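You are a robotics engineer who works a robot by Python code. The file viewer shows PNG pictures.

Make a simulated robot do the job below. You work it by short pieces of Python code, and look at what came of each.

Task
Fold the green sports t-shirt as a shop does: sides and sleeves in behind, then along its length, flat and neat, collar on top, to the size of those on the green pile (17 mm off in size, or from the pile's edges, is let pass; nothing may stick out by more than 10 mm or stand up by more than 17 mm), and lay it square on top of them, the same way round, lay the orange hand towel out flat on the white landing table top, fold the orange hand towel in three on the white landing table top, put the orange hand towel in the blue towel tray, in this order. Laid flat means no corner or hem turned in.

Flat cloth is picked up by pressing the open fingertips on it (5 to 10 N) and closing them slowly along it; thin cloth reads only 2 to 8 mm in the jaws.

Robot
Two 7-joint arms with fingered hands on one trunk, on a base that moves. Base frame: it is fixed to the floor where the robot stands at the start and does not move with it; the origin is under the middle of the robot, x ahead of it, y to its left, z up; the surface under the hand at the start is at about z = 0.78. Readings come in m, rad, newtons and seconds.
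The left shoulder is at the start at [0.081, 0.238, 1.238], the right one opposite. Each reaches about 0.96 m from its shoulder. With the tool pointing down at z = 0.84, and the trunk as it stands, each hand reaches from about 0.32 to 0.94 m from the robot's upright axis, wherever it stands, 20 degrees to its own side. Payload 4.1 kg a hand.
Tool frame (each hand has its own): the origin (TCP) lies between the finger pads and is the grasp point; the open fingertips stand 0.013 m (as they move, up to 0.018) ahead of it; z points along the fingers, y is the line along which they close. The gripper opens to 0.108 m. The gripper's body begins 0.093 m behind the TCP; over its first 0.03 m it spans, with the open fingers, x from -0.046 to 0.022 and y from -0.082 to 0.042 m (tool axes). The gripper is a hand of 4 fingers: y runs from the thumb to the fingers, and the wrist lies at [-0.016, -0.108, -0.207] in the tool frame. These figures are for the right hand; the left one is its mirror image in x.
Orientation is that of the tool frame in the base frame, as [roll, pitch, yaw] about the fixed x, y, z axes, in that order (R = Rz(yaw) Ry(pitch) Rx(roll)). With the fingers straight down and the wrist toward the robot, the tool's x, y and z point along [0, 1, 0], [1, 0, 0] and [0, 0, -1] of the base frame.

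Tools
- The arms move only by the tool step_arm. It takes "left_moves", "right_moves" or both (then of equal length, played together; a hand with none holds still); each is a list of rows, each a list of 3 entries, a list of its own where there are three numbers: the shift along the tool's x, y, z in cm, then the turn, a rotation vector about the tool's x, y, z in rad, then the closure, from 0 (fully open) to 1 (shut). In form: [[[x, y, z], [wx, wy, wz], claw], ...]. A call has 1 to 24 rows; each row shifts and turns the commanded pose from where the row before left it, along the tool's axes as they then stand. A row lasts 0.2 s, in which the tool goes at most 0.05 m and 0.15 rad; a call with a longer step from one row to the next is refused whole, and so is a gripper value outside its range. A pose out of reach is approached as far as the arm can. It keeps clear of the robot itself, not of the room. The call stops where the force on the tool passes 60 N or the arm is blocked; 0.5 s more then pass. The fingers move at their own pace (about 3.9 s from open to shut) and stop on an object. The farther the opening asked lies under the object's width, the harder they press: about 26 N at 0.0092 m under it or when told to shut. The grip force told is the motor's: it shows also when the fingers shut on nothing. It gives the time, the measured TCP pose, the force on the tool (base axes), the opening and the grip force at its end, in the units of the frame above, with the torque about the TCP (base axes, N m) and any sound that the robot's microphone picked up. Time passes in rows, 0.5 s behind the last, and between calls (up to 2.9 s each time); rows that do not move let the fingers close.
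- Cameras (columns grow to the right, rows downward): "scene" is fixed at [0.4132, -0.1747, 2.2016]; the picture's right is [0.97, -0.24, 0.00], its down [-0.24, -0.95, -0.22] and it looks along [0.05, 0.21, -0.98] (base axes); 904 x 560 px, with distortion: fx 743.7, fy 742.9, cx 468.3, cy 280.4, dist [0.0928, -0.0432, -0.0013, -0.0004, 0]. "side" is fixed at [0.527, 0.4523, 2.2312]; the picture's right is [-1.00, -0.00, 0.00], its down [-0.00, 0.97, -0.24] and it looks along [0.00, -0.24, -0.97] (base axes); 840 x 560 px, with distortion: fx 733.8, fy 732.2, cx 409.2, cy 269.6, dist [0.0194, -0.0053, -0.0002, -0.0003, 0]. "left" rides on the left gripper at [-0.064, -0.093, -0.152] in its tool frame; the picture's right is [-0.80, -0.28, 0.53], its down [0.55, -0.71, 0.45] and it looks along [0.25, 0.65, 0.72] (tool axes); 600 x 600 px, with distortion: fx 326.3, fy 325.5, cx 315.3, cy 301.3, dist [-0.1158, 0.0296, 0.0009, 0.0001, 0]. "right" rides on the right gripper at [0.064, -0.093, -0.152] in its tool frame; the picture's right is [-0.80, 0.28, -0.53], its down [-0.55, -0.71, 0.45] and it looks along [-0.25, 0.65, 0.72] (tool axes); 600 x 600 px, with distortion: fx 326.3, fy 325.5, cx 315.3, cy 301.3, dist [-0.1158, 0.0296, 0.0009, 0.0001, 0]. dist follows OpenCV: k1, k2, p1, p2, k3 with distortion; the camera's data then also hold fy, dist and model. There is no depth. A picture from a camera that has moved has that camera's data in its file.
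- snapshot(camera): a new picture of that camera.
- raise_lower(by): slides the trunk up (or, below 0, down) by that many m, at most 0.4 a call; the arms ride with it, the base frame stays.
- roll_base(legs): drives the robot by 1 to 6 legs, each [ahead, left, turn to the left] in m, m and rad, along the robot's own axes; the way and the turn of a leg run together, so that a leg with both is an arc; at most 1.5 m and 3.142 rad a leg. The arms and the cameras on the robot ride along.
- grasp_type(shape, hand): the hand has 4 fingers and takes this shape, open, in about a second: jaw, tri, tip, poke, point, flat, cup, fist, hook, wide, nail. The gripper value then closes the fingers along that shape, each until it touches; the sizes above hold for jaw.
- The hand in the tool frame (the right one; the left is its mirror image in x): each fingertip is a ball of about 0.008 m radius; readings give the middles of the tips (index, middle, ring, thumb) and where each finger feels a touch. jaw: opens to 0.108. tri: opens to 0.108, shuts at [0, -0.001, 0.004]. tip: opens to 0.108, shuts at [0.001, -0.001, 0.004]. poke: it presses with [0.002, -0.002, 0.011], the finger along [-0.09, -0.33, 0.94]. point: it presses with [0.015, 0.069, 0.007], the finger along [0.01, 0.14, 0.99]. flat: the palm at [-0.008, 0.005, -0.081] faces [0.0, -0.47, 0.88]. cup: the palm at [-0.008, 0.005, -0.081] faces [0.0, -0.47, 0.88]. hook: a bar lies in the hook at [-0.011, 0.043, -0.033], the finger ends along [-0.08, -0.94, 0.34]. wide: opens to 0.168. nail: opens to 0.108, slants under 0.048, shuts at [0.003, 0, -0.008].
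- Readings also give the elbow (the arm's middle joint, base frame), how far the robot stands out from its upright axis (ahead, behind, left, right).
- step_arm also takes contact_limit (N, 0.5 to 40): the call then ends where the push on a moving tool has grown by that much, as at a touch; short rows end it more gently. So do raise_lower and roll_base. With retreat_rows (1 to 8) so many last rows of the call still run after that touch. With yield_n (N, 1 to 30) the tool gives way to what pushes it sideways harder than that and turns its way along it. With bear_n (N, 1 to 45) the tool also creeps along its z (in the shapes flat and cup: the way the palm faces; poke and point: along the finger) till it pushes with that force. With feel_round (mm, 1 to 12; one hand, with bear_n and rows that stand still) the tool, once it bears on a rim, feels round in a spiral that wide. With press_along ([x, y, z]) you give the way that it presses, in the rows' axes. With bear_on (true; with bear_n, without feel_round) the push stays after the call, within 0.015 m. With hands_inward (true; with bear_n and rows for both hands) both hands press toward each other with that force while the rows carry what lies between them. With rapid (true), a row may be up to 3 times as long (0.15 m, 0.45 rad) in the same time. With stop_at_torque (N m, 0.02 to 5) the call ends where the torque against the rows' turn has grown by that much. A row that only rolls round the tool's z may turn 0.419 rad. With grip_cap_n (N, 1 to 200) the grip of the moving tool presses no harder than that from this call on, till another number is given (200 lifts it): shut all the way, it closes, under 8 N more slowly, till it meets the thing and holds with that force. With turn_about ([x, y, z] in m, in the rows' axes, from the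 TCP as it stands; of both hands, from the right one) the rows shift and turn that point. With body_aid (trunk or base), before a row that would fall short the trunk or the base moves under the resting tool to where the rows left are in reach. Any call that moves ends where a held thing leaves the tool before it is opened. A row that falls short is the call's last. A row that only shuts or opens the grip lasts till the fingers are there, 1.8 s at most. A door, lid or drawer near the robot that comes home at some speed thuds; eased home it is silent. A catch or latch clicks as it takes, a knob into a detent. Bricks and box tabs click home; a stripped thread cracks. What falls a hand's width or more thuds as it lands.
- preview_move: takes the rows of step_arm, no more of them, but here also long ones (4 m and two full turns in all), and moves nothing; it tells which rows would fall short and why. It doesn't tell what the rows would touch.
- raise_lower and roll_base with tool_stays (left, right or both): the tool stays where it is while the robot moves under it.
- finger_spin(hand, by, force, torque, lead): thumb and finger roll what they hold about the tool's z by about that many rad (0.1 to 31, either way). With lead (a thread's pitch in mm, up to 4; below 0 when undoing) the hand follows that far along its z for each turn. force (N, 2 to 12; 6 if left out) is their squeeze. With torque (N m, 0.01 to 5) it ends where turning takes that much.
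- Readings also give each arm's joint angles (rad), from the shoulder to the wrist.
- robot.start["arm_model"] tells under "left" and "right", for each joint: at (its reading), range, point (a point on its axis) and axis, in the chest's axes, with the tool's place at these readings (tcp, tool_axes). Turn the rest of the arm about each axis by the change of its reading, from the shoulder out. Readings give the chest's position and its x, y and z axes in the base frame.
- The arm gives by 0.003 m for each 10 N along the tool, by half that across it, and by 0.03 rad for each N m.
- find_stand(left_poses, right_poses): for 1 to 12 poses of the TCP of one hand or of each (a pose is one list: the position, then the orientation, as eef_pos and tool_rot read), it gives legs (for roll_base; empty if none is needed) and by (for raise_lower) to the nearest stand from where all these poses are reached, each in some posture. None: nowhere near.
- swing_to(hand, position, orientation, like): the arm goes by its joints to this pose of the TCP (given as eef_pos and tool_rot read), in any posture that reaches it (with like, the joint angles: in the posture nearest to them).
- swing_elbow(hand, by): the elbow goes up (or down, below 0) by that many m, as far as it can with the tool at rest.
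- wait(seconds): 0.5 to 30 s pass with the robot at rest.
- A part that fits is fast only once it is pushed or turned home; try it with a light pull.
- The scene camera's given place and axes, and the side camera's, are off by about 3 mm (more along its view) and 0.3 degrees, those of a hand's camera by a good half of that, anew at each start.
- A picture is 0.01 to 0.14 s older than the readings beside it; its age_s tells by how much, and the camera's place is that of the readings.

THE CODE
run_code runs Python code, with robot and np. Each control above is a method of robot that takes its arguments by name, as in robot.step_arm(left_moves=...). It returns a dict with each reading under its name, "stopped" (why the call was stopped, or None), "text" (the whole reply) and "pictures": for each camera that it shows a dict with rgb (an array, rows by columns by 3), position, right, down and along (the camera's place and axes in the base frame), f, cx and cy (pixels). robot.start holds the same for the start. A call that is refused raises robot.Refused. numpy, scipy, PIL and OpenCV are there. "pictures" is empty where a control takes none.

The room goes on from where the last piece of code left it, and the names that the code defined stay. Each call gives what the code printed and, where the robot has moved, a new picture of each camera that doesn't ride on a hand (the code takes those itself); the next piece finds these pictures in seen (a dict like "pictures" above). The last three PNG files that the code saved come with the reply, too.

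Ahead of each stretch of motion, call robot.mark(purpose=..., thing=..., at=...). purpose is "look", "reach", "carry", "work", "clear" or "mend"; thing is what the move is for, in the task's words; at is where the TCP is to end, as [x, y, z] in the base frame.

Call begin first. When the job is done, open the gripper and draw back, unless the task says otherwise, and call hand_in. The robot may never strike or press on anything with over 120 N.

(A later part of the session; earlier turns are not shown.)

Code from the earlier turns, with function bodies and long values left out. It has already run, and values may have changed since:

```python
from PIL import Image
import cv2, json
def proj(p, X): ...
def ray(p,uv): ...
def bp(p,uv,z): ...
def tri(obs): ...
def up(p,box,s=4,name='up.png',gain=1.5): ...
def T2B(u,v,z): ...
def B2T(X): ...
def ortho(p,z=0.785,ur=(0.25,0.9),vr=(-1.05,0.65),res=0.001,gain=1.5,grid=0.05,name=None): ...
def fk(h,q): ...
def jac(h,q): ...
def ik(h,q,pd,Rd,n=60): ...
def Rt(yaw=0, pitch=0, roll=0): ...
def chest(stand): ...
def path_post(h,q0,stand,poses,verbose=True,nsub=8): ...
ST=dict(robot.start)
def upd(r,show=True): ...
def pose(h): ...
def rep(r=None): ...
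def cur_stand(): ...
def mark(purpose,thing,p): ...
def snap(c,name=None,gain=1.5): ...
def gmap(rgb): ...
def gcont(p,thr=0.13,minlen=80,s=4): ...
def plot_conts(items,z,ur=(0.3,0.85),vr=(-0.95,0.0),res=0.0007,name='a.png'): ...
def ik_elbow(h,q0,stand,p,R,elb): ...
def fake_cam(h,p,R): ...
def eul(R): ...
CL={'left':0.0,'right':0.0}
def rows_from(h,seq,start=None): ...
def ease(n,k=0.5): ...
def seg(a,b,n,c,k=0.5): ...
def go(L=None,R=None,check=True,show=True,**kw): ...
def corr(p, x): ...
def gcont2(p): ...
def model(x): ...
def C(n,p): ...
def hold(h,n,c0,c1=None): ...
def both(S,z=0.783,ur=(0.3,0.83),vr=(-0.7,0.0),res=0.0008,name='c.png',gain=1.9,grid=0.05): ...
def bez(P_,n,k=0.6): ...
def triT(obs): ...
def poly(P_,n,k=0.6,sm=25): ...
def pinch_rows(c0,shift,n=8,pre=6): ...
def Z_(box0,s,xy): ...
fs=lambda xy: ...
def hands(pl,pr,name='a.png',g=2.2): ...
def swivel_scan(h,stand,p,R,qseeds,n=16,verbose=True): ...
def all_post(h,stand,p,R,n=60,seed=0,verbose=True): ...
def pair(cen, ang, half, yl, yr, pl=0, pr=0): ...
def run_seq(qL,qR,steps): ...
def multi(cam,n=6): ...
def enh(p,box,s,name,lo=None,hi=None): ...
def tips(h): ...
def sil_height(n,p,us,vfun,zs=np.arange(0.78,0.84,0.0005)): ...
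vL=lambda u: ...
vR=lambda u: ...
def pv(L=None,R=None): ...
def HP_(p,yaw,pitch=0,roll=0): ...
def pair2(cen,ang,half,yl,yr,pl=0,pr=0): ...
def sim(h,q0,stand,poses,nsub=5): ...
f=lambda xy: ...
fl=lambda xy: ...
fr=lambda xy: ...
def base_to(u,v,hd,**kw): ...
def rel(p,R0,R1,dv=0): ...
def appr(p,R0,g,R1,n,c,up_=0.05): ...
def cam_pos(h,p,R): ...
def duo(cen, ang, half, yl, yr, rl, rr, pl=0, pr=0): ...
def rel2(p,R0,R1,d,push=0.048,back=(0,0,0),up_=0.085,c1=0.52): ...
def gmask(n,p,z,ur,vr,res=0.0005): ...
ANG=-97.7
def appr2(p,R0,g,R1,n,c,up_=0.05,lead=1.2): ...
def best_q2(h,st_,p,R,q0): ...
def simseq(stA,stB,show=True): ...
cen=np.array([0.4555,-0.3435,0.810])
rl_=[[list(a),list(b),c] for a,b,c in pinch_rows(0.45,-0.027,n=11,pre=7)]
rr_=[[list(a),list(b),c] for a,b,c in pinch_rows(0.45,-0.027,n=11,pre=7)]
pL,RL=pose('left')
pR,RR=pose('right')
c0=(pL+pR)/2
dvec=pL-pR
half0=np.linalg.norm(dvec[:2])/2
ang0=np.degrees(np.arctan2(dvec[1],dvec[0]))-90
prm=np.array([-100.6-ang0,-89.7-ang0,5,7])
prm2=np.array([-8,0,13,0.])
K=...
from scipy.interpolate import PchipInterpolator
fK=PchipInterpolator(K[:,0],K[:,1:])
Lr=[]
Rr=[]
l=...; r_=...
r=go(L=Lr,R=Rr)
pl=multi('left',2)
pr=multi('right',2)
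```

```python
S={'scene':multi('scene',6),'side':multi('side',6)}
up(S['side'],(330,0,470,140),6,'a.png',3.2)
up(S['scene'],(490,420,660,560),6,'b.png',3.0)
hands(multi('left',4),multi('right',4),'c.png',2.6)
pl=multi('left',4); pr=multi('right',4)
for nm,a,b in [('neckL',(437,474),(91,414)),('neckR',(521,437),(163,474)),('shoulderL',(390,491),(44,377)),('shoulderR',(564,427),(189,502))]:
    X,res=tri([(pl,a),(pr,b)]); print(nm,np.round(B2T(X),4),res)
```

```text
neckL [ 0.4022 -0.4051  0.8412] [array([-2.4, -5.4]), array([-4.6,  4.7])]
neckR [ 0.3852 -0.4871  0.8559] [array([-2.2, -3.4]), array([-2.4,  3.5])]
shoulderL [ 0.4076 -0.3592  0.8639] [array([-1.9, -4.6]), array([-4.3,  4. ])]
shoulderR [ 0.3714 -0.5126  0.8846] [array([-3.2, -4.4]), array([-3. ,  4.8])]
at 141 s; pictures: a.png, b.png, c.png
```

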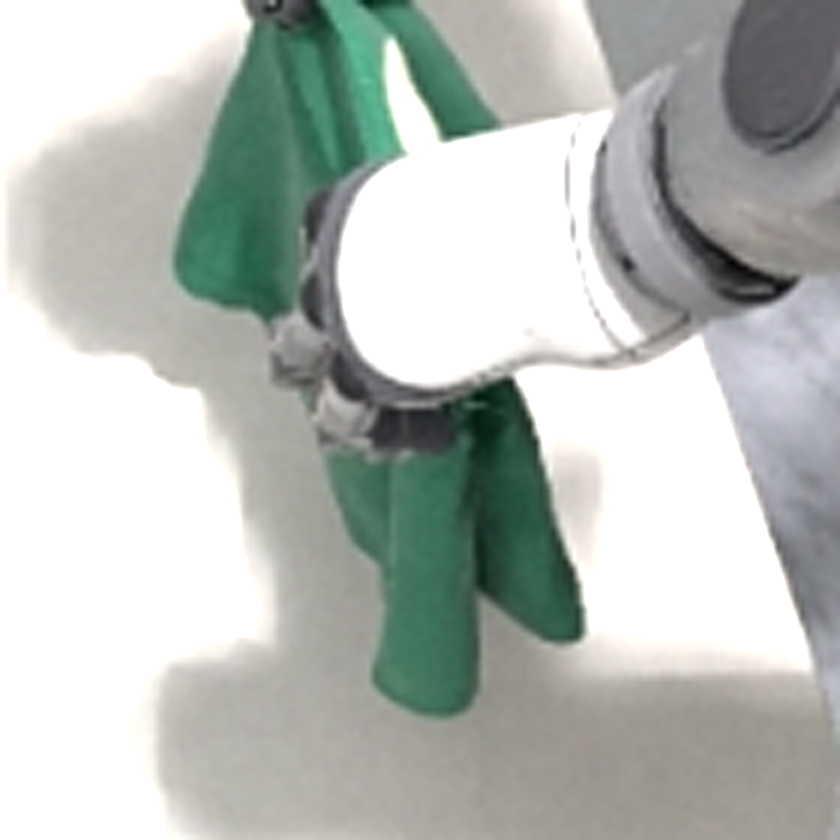

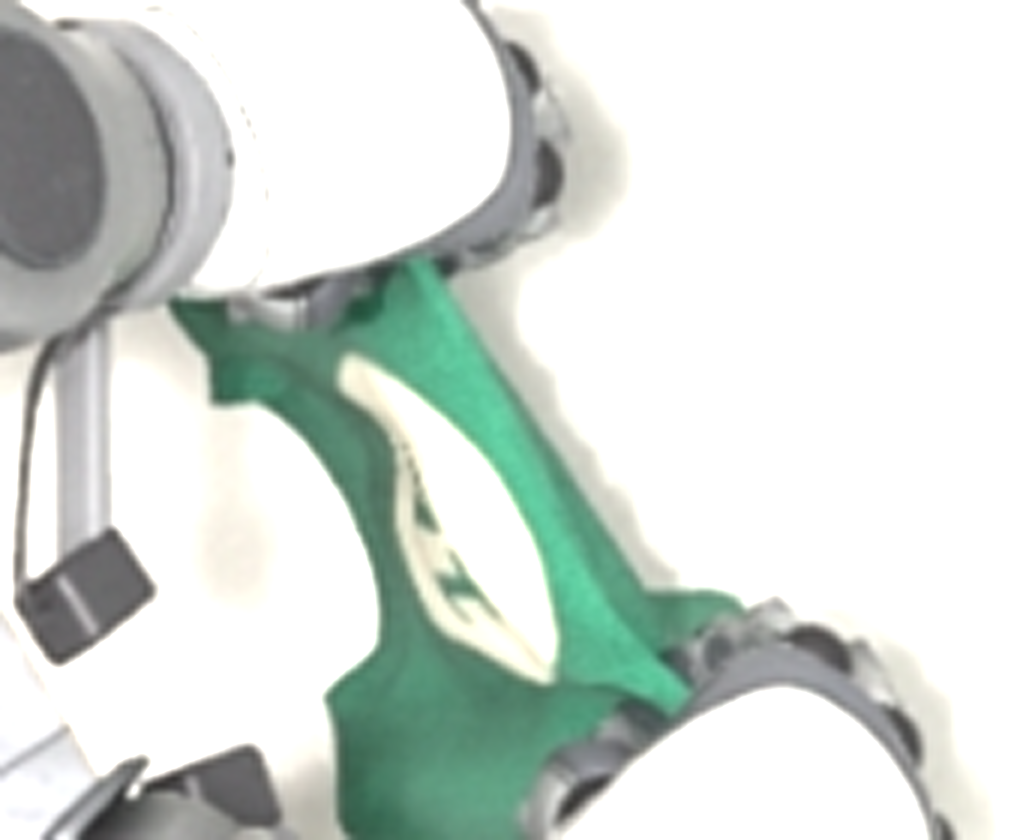

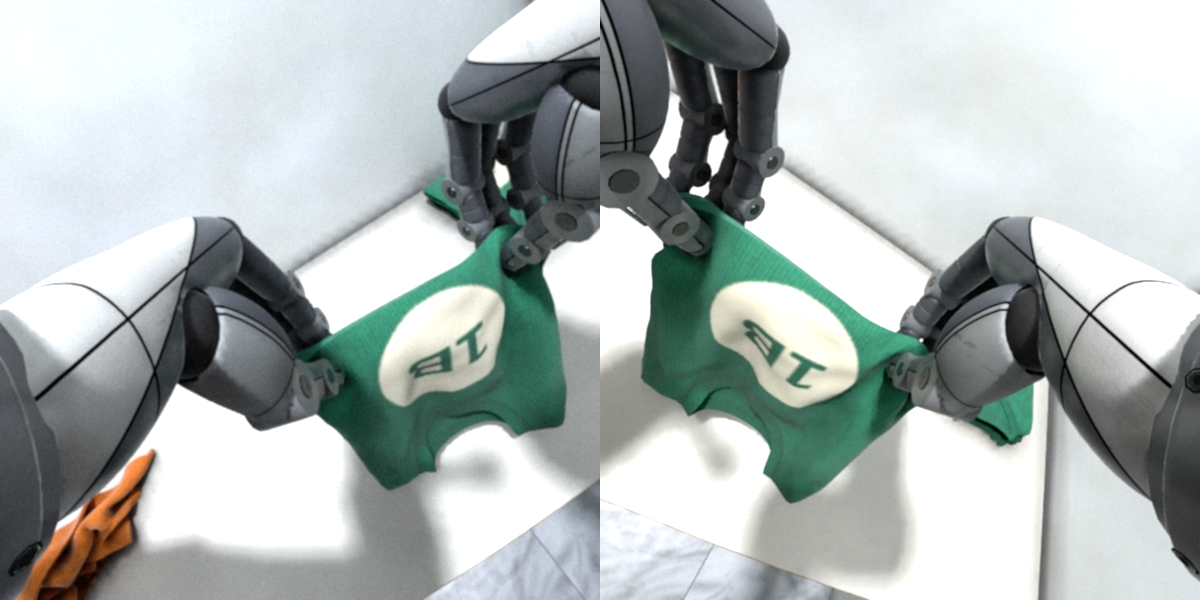

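```python
qL=np.array(ST['left_joint angles']); qR=np.array(ST['right_joint angles']); st0=cur_stand()
pL,RL=pose('left'); pR,RR=pose('right')
print(triT([('scene',S['scene'],(613,520)),('side',S['side'],(359.5,45))]))
qR2,e=ik_elbow('right',qR,st0,pR,RR,[0.08,-0.46,1.0]); print(np.round(qR2,2),e)
for qr in (qR,qR2):
  for stB in [(0.10,-0.37,-25.5,1.385),(0.12,-0.32,-25.5,1.385),(0.12,-0.30,-32,1.385)]:
    seqL=[];seqR=[]
    for u,z,pt in [(0.50,1.02,0),(0.56,0.975,0),(0.66,0.905,4),(0.765,0.843,10),(0.785,0.87,25)]:
        l,r_=duo([u,-0.7615,z],0,0.0665,*prm2,pt,pt); seqL.append(l); seqR.append(r_)
    a=sim('left',qL,stB,seqL); b=sim('right',qr,stB,seqR)
    c_,Rc=chest(stB)
    print(stB,'start elbow',np.round(Rc@fk('right',qr)[2][3]+c_,3),'| L e %.4f mg %.2f q4 %.2f'%(a[1],a[4],a[0][3]),'R e %.4f mg %.2f q4 %.2f'%(b[1],b[4],b[0][3]),'elbow vmin %.3f'%b[2][:,1].min(),np.round(b[2][-1],2))
```

```text
(array([ 0.504 , -0.5262,  0.8607]), [array([ 0.1, -0. ]), array([0.1, 0. ])])
[ 0.35  0.23 -0.15  2.07  0.39 -1.69  0.01] 2.1170913414021944e-06
(0.1, -0.37, -25.5, 1.385) start elbow [ 0.143 -0.85   1.081] | L e 0.0002 mg 0.12 q4 0.96 R e 0.0002 mg 0.32 q4 0.97 elbow vmin -0.852 [ 0.28 -0.76  1.09]
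(0.12, -0.32, -25.5, 1.385) start elbow [ 0.163 -0.8    1.081] | L e 0.0000 mg 0.14 q4 0.80 R e 0.0001 mg 0.36 q4 0.99 elbow vmin -0.820 [ 0.29 -0.74  1.09]
(0.12, -0.3, -32, 1.385) start elbow [ 0.108 -0.781  1.081] | L e 0.0000 mg 0.11 q4 0.87 R e 0.0001 mg 0.42 q4 0.73 elbow vmin -0.799 [ 0.3  -0.72  1.13]
(0.1, -0.37, -25.5, 1.385) start elbow [ 0.184 -0.754  1.04 ] | L e 0.0002 mg 0.12 q4 0.96 R e 0.0002 mg 0.32 q4 0.97 elbow vmin -0.754 [ 0.29 -0.73  1.08]
(0.12, -0.32, -25.5, 1.385) start elbow [ 0.204 -0.704  1.04 ] | L e 0.0000 mg 0.14 q4 0.80 R e 0.0001 mg 0.32 q4 0.98 elbow vmin -0.727 [ 0.3  -0.7   1.08]
(0.12, -0.3, -32, 1.385) start elbow [ 0.16  -0.692  1.04 ] | L e 0.0000 mg 0.11 q4 0.87 R e 0.0001 mg 0.33 q4 0.71 elbow vmin -0.715 [ 0.32 -0.69  1.13]
at 141 s; pictures: none, as the robot has not moved
```

```python
mark('carry','green sports t-shirt',[0.563,-0.633,1.041])
r=base_to(0.11,-0.325,-25.5)
print(r['stopped'])
pl=multi('left',4); pr=multi('right',4); hands(pl,pr,'a.png',2.0)
```

```text
left p [ 0.562  -0.6292  1.0412] yaw -8.3 z [-0.03 -0.21 -0.98] F [-1.4 -3.  -1.4] w 0.0088 gf 26.2 elb [ 0.54 -0.24  1.12] q [ 0.76  0.2  -1.16  1.94  0.11 -1.85  1.76]
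right p [ 0.5604 -0.7621  1.0409] yaw 0.0 z [ 0.01  0.01 -1.  ] F [ 1.6  1.2 -0.6] w 0.0066 gf 25.4 elb [ 0.15 -0.8   1.08] q [ 0.36  0.54 -0.38  2.11  0.54 -1.5   0.31]
t 143.2 base [ 0.104 -0.323] hd -24.9 chest z 1.3851 out [0.65, 0.29, 0.32, 0.49]
None
at 144 s; pictures: scene, side, a.png
```

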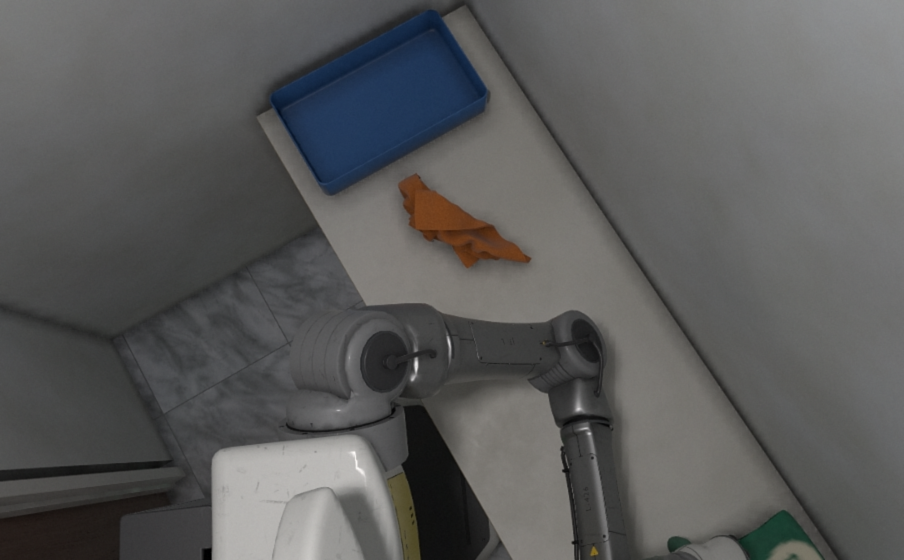

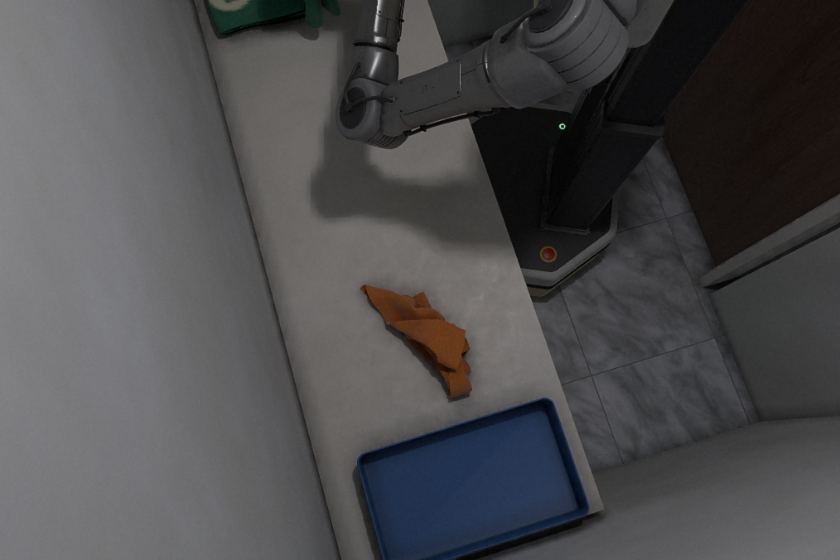

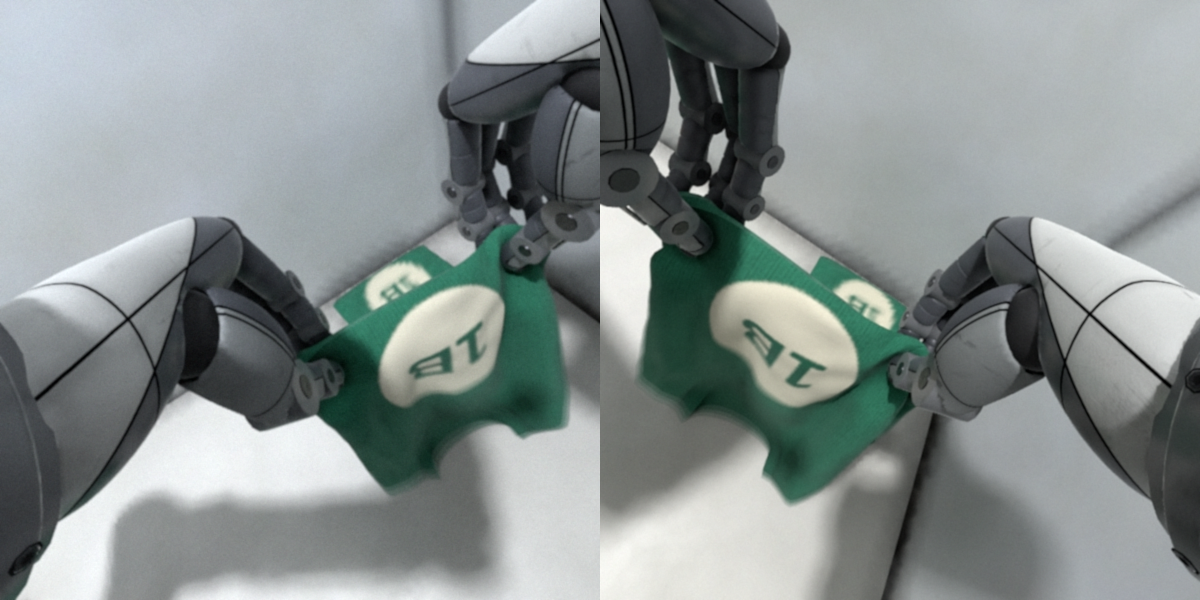

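```python
pl=multi('left',5); pr=multi('right',5)
Image.fromarray(np.hstack([ortho(p_,z=0.811,ur=(0.68,0.86),vr=(-0.97,-0.62),res=0.0005,gain=1.8,grid=0.02) for p_ in (pl,pr)])).save('a.png')
Image.fromarray(np.hstack([ortho(p_,z=0.7805,ur=(0.40,0.88),vr=(-1.0,-0.55),res=0.0008,gain=1.6,grid=0.05) for p_ in (pl,pr)])).save('b.png')
Image.fromarray(np.hstack([cv2.resize(np.clip(p_['rgb'][y:y+130,x:x+160]*2.0,0,255).astype(np.uint8),None,fx=5,fy=5,interpolation=cv2.INTER_CUBIC) for p_,x,y in((pl,310,210),(pr,170,220))])).save('c.png')
```

```text
at 145 s; pictures: a.png, b.png, c.png
```

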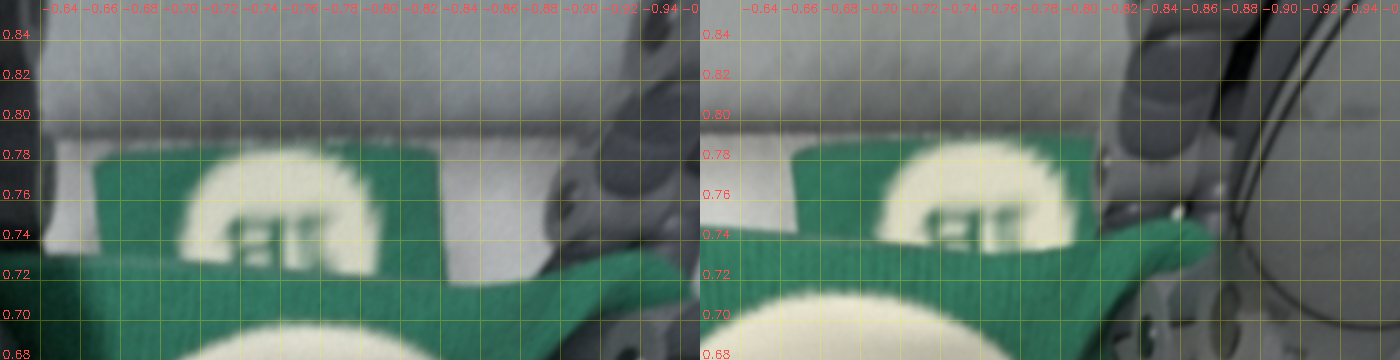

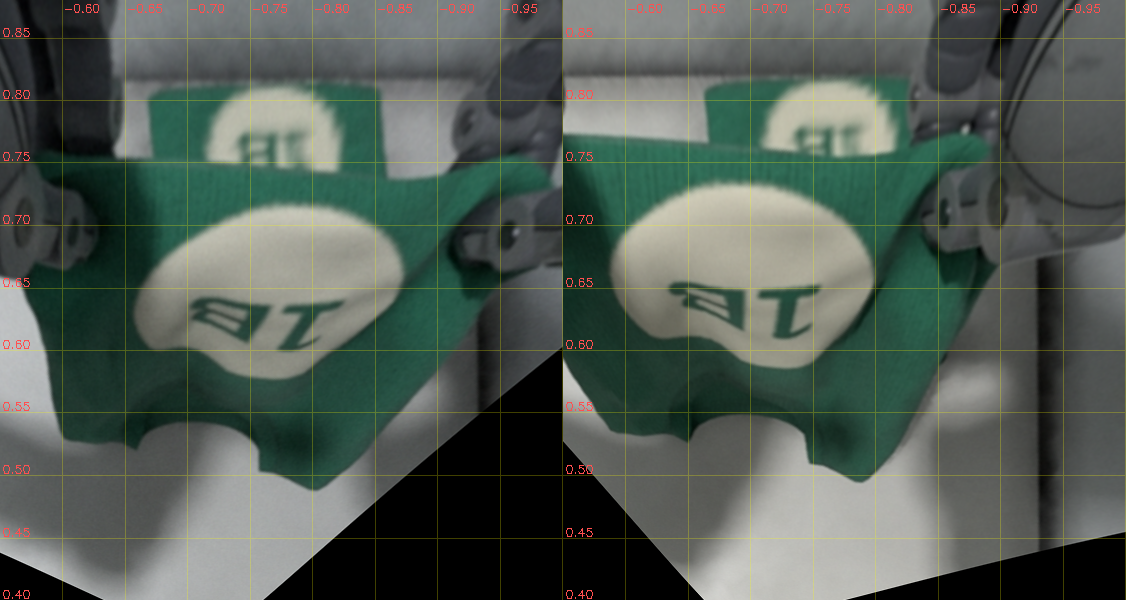

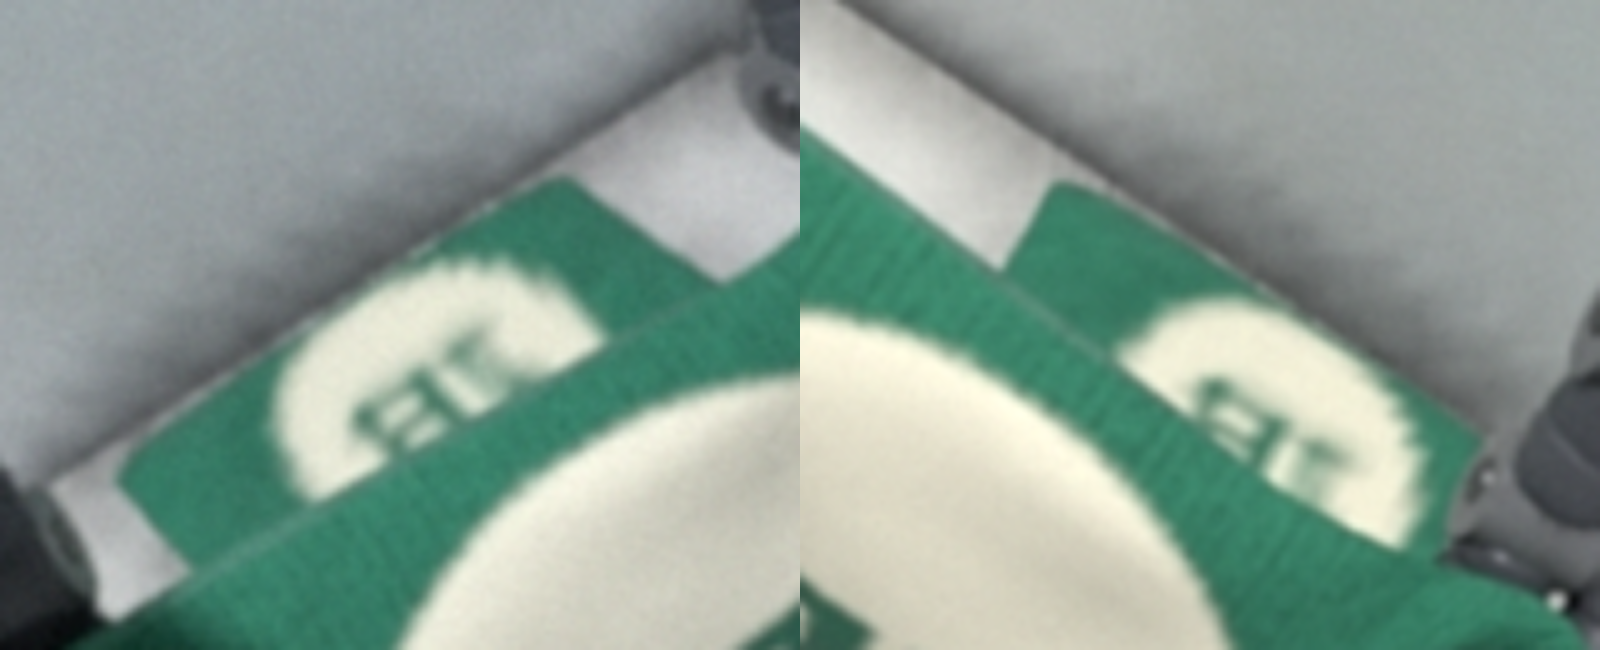

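```python
pL,RL=pose('left'); pR,RR=pose('right'); c0=(pL+pR)/2
vline=lambda u:-0.7545-(0.763-u)*np.tan(np.radians(2))
W=[(c0[0],c0[1],c0[2],0,0),(0.525,-0.745,1.036,1.5,0),(0.508,vline(0.508),1.018,2,0),(0.525,vline(0.525),0.999,2,0),(0.60,vline(0.60),0.953,2,2),(0.68,vline(0.68),0.894,2,6),(0.732,vline(0.732),0.859,2,9),(0.761,vline(0.761),0.846,2,10)]
Q=poly(W,24,0.3,sm=12)
Lr=[];Rr=[]
for q in Q:
    l,r_=duo(q[:3],q[3],0.0665,*prm2,q[4],q[4]); Lr.append(l+(1.0,)); Rr.append(r_+(1.0,))
print(np.round(Q,3))
print(pv([x[:2] for x in Lr],[x[:2] for x in Rr]))
mark('carry','green sports t-shirt',Lr[-1][0])
r=go(L=Lr[:10],R=Rr[:10]) if False else None
qL=np.array(ST['left_joint angles']); qR=np.array(ST['right_joint angles'])
b=sim('right',qR,cur_stand(),[x[:2] for x in Rr],nsub=2); print(b[1],b[2][:,1].min())
```

```text
[[ 0.554 -0.705  1.04   0.293  0.   ]
 [ 0.546 -0.716  1.039  0.61   0.   ]
 [ 0.538 -0.727  1.038  0.952  0.   ]
 [ 0.529 -0.739  1.036  1.312  0.   ]
 [ 0.52  -0.75   1.031  1.639  0.   ]
 [ 0.512 -0.76   1.02   1.909  0.   ]
 [ 0.519 -0.763  1.006  1.999  0.012]
 [ 0.533 -0.763  0.994  2.     0.222]
 [ 0.549 -0.762  0.984  2.     0.631]
 [ 0.565 -0.761  0.975  2.     1.058]
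 [ 0.581 -0.761  0.965  2.     1.492]
 [ 0.597 -0.76   0.955  2.     1.961]
 [ 0.613 -0.76   0.943  2.     2.647]
 [ 0.628 -0.759  0.932  2.     3.413]
 [ 0.643 -0.759  0.921  2.     4.17 ]
 [ 0.658 -0.758  0.91   2.     4.911]
 [ 0.673 -0.758  0.899  2.     5.636]
 [ 0.687 -0.757  0.889  2.     6.395]
 [ 0.701 -0.757  0.88   2.     7.184]
 [ 0.714 -0.756  0.871  2.     7.94 ]
 [ 0.726 -0.756  0.863  2.     8.641]
 [ 0.738 -0.755  0.856  2.     9.199]
 [ 0.75  -0.755  0.851  2.     9.622]
 [ 0.761 -0.755  0.846  2.    10.   ]]
every row is in reach
0.0001961558523283831 -0.8248475790763472
at 145 s; pictures: scene, side
```

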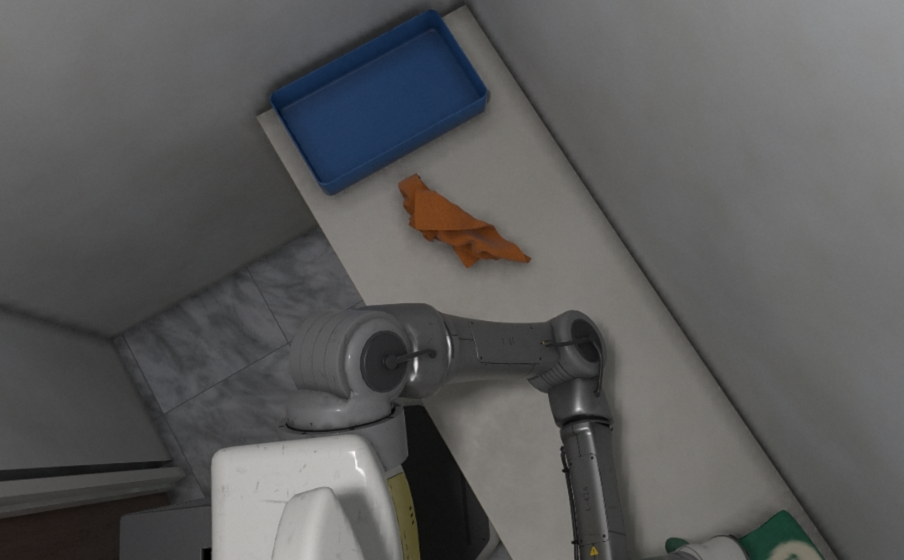

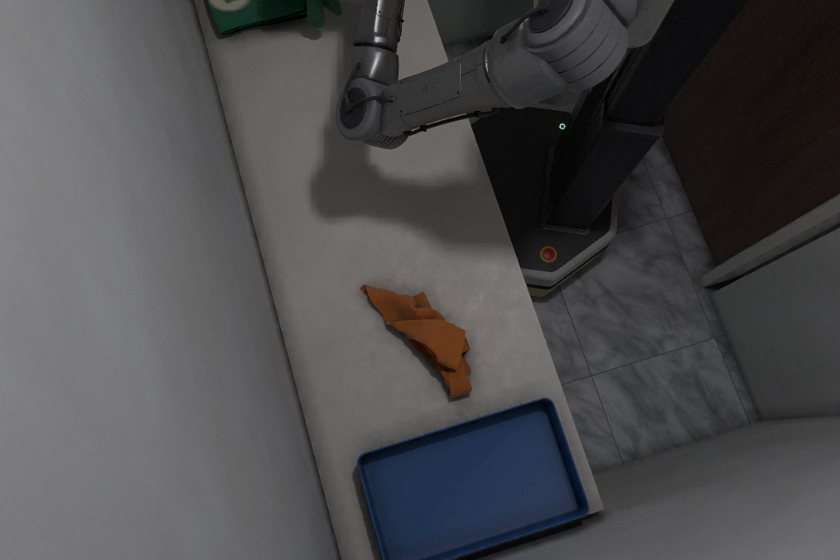

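```python
r=go(L=Lr[:6],R=Rr[:6])
pl=multi('left',2); pr=multi('right',2); hands(pl,pr,'a.png',2.0)
S={'side':multi('side',4)}; up(S['side'],(190,0,380,70),6,'b.png',3.0)
```

```text
left p [ 0.51   -0.6936  1.0201] yaw -6.4 z [-0.03 -0.22 -0.98] F [-1.6 -4.4 -1.5] w 0.0088 gf 26.2 elb [ 0.5  -0.31  1.12] q [ 0.79  0.01 -1.23  1.74  0.06 -1.84  1.85]
right p [ 0.5141 -0.8264  1.0204] yaw 1.6 z [-0. -0. -1.] F [ 0.4  1.2 -0.8] w 0.0066 gf 26.2 elb [ 0.09 -0.82  1.1 ] q [ 0.25  0.65 -0.26  2.1   0.68 -1.4   0.17]
t 146.8 base [ 0.104 -0.323] hd -24.9 chest z 1.3853 out [0.64, 0.29, 0.31, 0.54]
{"left joints allow a turn about the tool's z of": [3.491, -0.349], "right joints allow a turn about the tool's z of": [0.175, -3.665]}
at 148 s; pictures: scene, side, a.png, b.png
```

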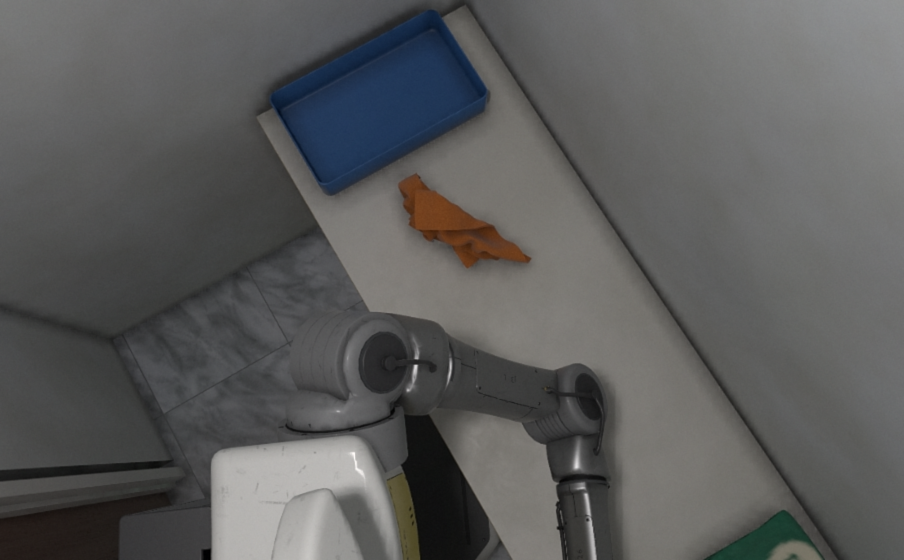

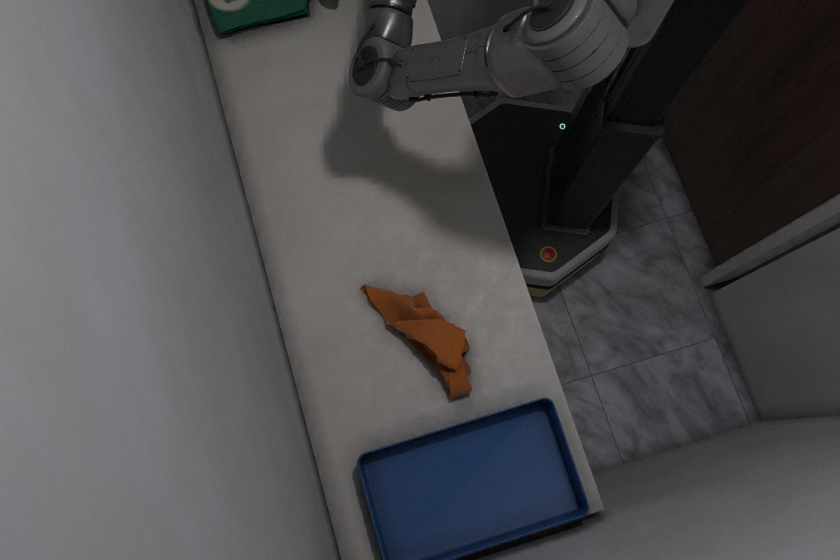

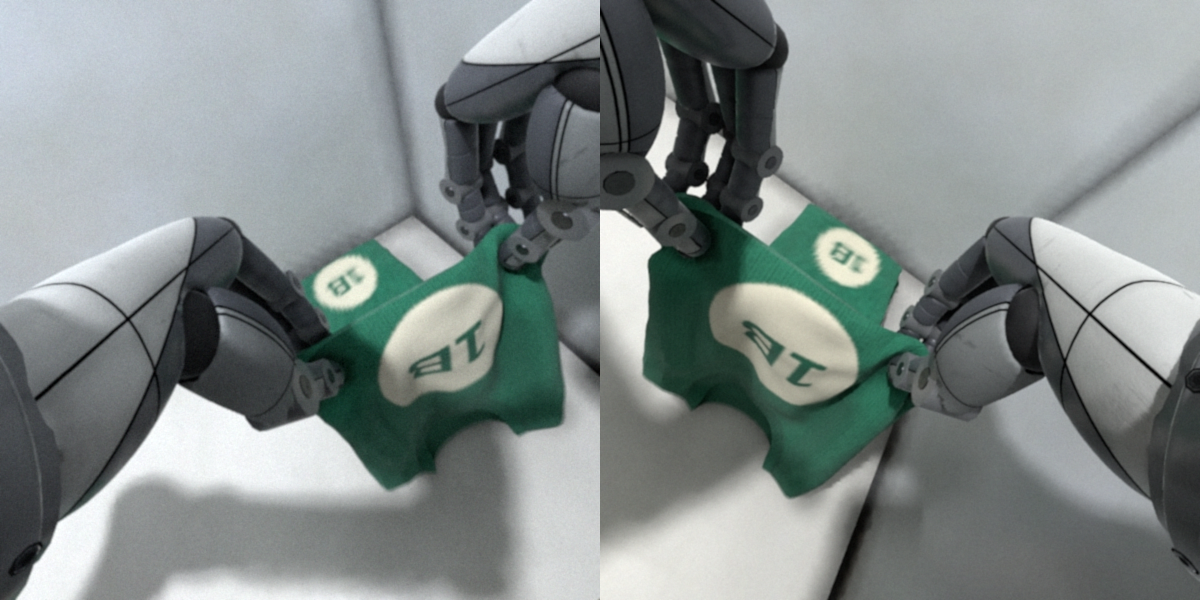

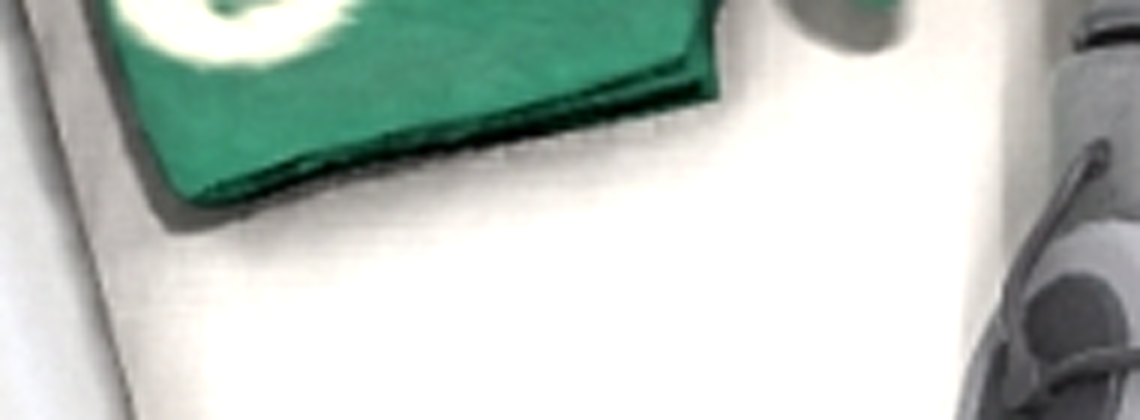

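```python
r=upd(robot.swing_elbow(hand='right',by=-0.045))
print(pv([x[:2] for x in Lr[6:]],[x[:2] for x in Rr[6:]]))
```

```text
left p [ 0.5092 -0.694   1.0198] yaw -6.4 z [-0.03 -0.22 -0.98] F [-3.1 -3.8 -1.5] w 0.0088 gf 25.6 elb [ 0.5  -0.31  1.12] q [ 0.79  0.01 -1.23  1.73  0.06 -1.84  1.85]
right p [ 0.5142 -0.8265  1.02  ] yaw 1.9 z [-0.  0. -1.] F [ 1.5  1.4 -0.6] w 0.0066 gf 25.9 elb [ 0.13 -0.75  1.05] q [ 0.25  0.4  -0.07  2.08  0.58 -1.58 -0.06]
t 149.3 base [ 0.104 -0.323] hd -24.9 chest z 1.3855 out [0.64, 0.29, 0.31, 0.45]
every row is in reach
at 149 s; pictures: scene, side
```

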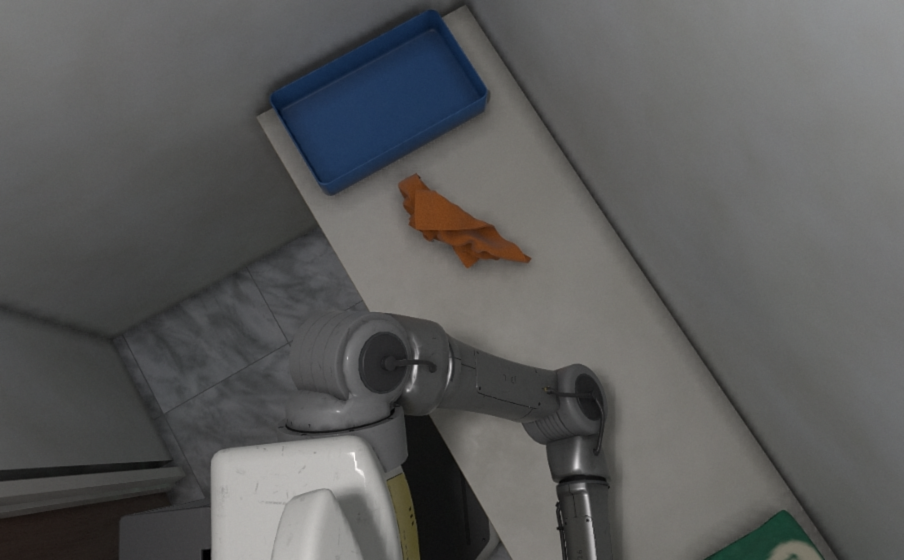

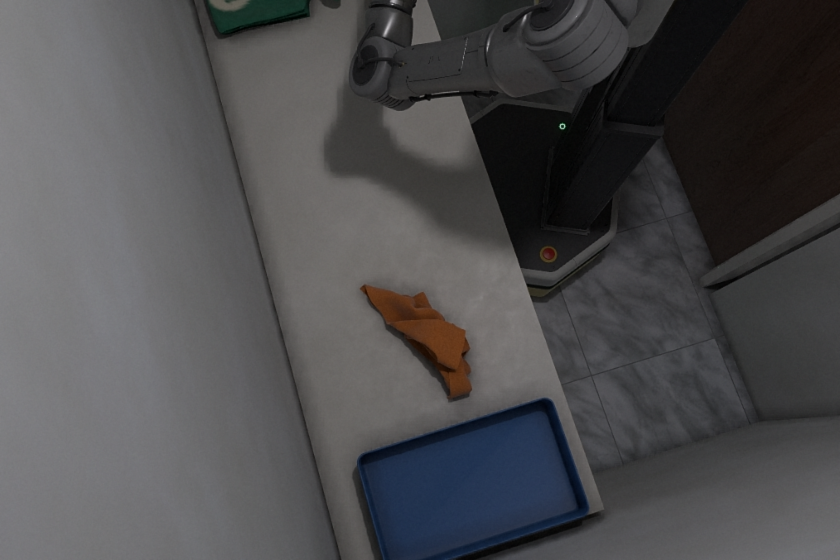

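```python
mark('carry','green sports t-shirt',Lr[-2][0])
r=go(L=Lr[6:23],R=Rr[6:23])
pl=multi('left',3); pr=multi('right',3); hands(pl,pr,'a.png',2.2)
S={'side':multi('side',4),'scene':multi('scene',4)}; up(S['side'],(190,0,380,70),6,'b.png',3.0)
```

```text
left p [ 0.7493 -0.6885  0.8511] yaw -5.8 z [ 0.14 -0.25 -0.96] F [-1.7 -2.9 -0.5] w 0.0088 gf 26.5 elb [ 0.52 -0.3   1.13] q [ 0.84  0.07 -1.31  0.89 -0.04 -0.98  1.93]
right p [ 0.7539 -0.8214  0.8508] yaw 2.1 z [ 0.16  0.01 -0.99] F [ 0.3  1.8 -0.4] w 0.0066 gf 26.4 elb [ 0.3  -0.71  1.1 ] q [ 0.65  0.2  -0.28  0.94  0.59 -0.71 -0.3 ]
t 153.5 base [ 0.104 -0.323] hd -24.9 chest z 1.3848 out [0.85, 0.29, 0.31, 0.35]
{"left joints allow a turn about the tool's z of": [1.745, -0.524], "right joints allow a turn about the tool's z of": [0.175, -0.524]}
at 154 s; pictures: scene, side, a.png, b.png
```

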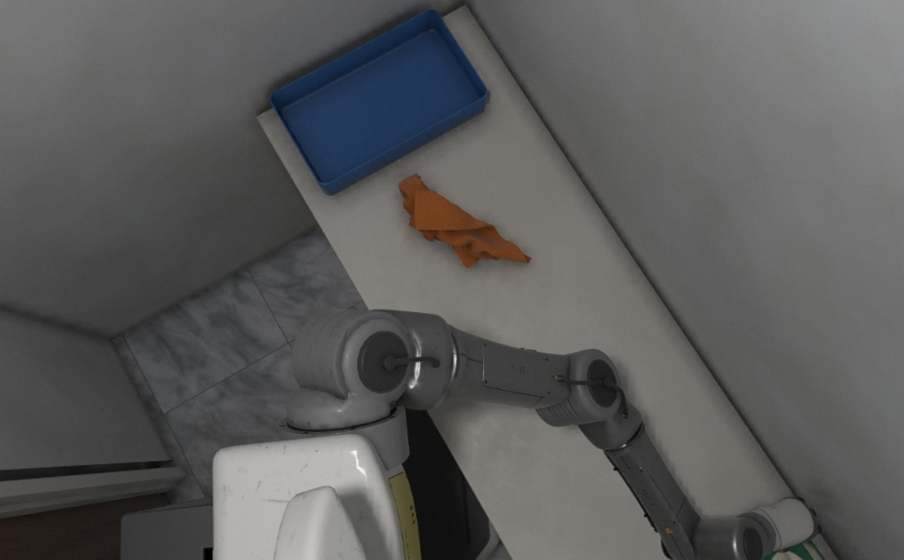

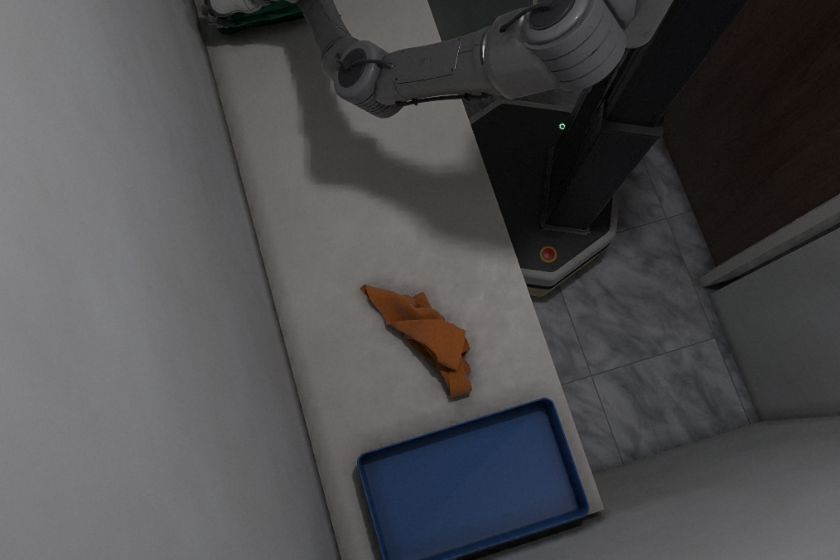

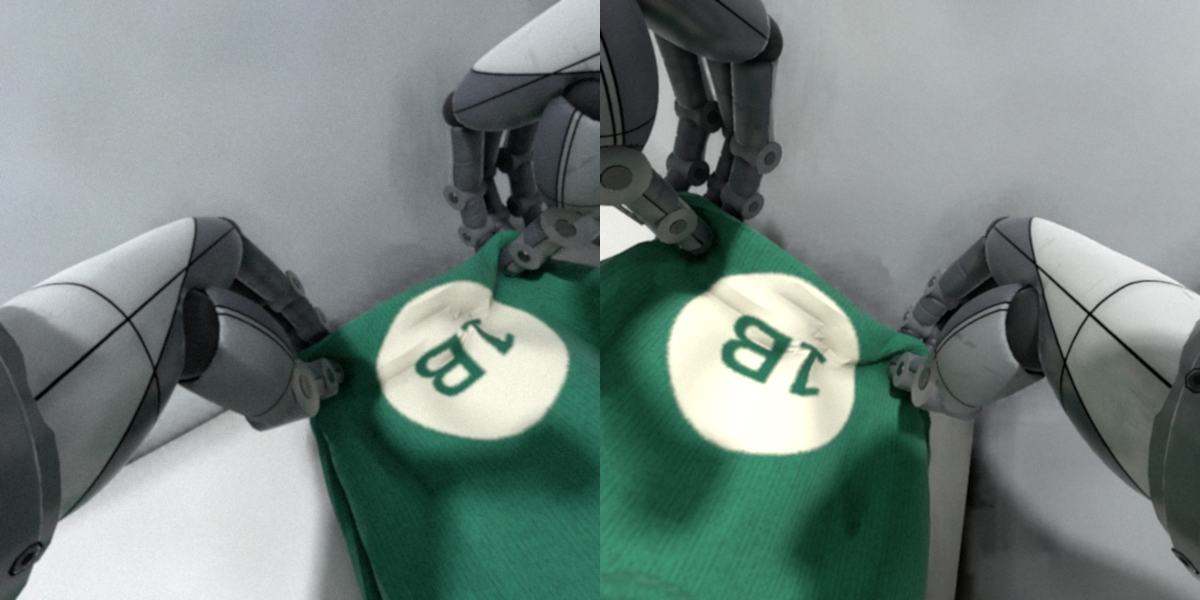

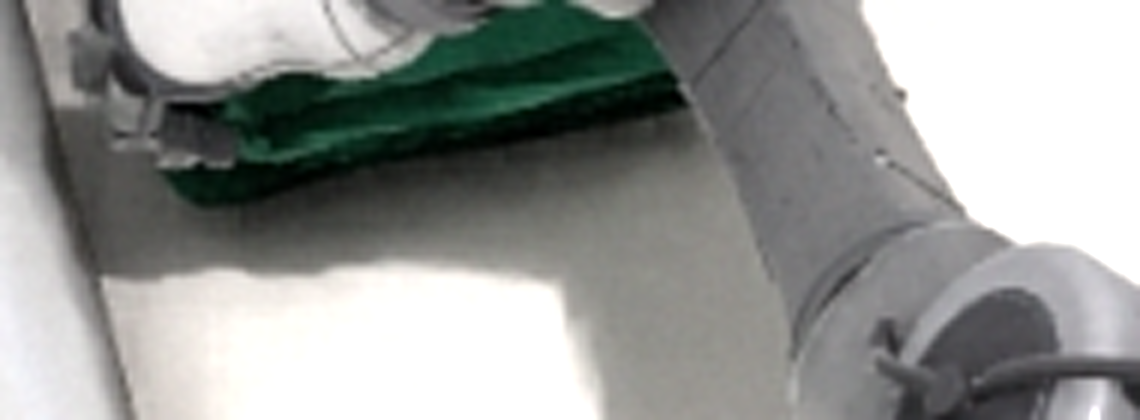

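```python
pl=multi('left',6); pr=multi('right',6)
Image.fromarray(np.vstack([np.hstack([ortho(p_,z=z_,ur=(0.58,0.82),vr=(-0.90,-0.62),res=0.0005,gain=2.4,grid=0.02) for p_ in (pl,pr)]) for z_ in (0.835,)])).save('a.png')
# dense stereo between the two hand cameras over a height sweep
def sweep(pa,pb,ur,vr,zs,res=0.001,win=9):
    best=None; sc=[]
    for z_ in zs:
        A=ortho(pa,z=z_,ur=ur,vr=vr,res=res,gain=1,grid=0).astype(np.float32); B=ortho(pb,z=z_,ur=ur,vr=vr,res=res,gain=1,grid=0).astype(np.float32)
        a=np.log(A.mean(2)+3); b=np.log(B.mean(2)+3)
        g=lambda x:cv2.GaussianBlur(x,(0,0),win)
        a=a-g(a); b=b-g(b)
        sc.append(g(a*b)/np.sqrt(g(a*a)*g(b*b)+1e-9))
    sc=np.array(sc); return zs[sc.argmax(0)],sc.max(0)
zs=np.arange(0.80,0.885,0.001)
hz,sc=sweep(pl,pr,(0.60,0.80),(-0.87,-0.65),zs,win=6)
for i in range(10,200,12): print('%.3f'%(0.80-i*0.001),' '.join(('%3d'%((hz[i,j]-0.7805)*1000) if sc[i,j]>0.6 else '  .') for j in range(10,220,12)))
print('v    ',' '.join('%3d'%((0.65+j*0.001)*1000) for j in range(10,220,12)))
hands(pl,pr,'b.png',3.0)
```

```text
0.790   .   .   .   . 103 103   .   .   .  56  48   .   .   .   .   .   .   .
0.778   .   .   .   .  98 103   .   .   .  67  59 100   .   .   .   .   .   .
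0.766   .   .   .   .   .   .   .   .   .  80  68  67   .   .   .   .  32   .
0.754   .   .   .  66  67  78   .  92   .  66  72  73   .   .   .  38  39   .
0.742   .   .   .  67  67  80  88  96   .  75  73  72   .  55   .   .  46  46
0.730   .   .   .   .  63  63  83  92   .   .   .  54  53  52   .   .   .   .
0.718   .   .   .  59  61  60   .   .   .  64   .  58  57  56   .   .   .   .
0.706   .   .   .   .  58  57   .   .   .  63   .  62  60   .   .   .   .   .
0.694   .   .   .   .   .  54  50  39  25   .   .  67   .   .   .   .   .   .
0.682   .   .   .   .   .   .  47  33   .  80   .   .   .   .   .   .   .   .
0.670   .   .   .   .   .   .   .  31  19   .   .   .   .   .   .   .   .   .
0.658   .   .   .   .   . 103   .   .   .   .   .   .   .   .   .   .   .   .
0.646   .   .   .   .   .   .   .   .   .   .   .   .   .   .   .   .   .   .
0.634   .   .   .   .   .   .   .   .   .   .   .   .   .   .   .   .   .   .
0.622   .   .   .   .   .   .   .   .   .   .   .   .   .   .   .   .   .   .
0.610   .   .   .   .   .   .   .   .   .   .   .   .   .   .   .   .   .   .
v     660 672 684 696 708 720 732 744 756 768 780 792 804 816 828 840 852 864
at 154 s; pictures: a.png, b.png
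```

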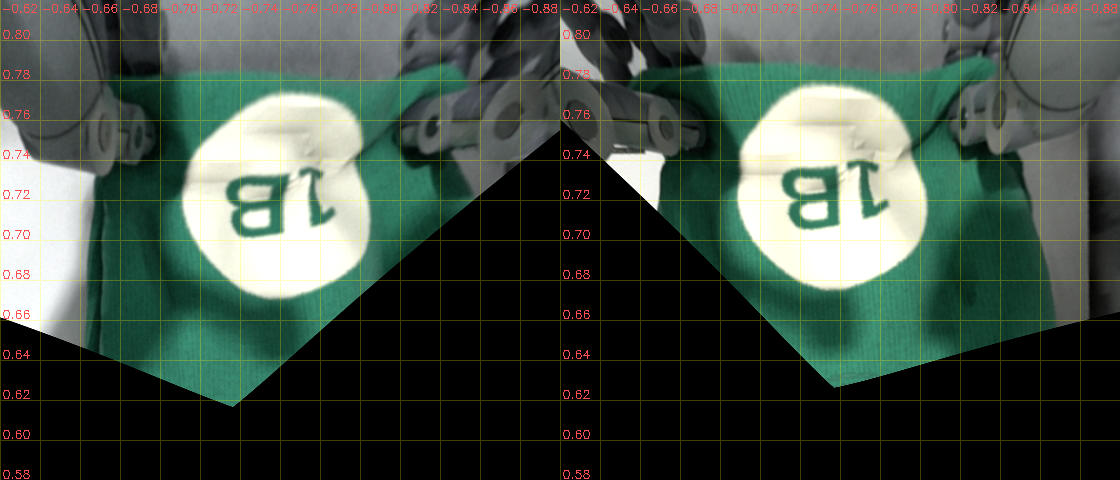

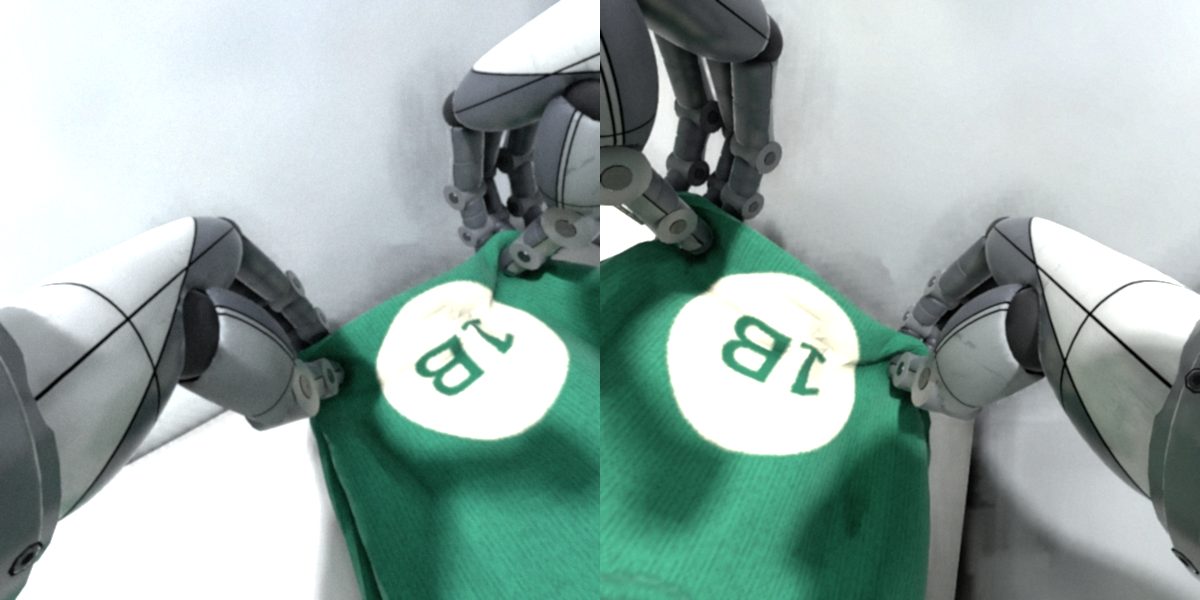

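```python
pl=multi('left',10); pr=multi('right',10)
def enh2(p,box,s,lo=None,hi=None,ch=1):
    x0,y0,x1,y1=box; im=np.asarray(p['rgb'],np.float32)[y0:y1,x0:x1]
    im=cv2.resize(im,None,fx=s,fy=s,interpolation=cv2.INTER_CUBIC)
    g=np.log(np.maximum(im[...,ch],1)+2); m=(im[...,1]-im[...,0])/(im[...,1]+im[...,0]+5)>0.15
    lo_,hi_=np.percentile(g[m],[0.5,99.5]) if lo is None else (np.log(lo),np.log(hi))
    o=np.clip((g-lo_)/(hi_-lo_),0,1)*255
    out=np.stack([o*0.8,o,o*0.8],-1); out[~m]=np.clip(im[~m]*1.5,0,255)*[1,0.9,0.9]
    return out.astype(np.uint8)
Image.fromarray(np.hstack([enh2(pl,(280,380,460,600),4),enh2(pr,(200,380,380,600),4)])).save('a.png')
```

```text
at 154 s; pictures: a.png
```

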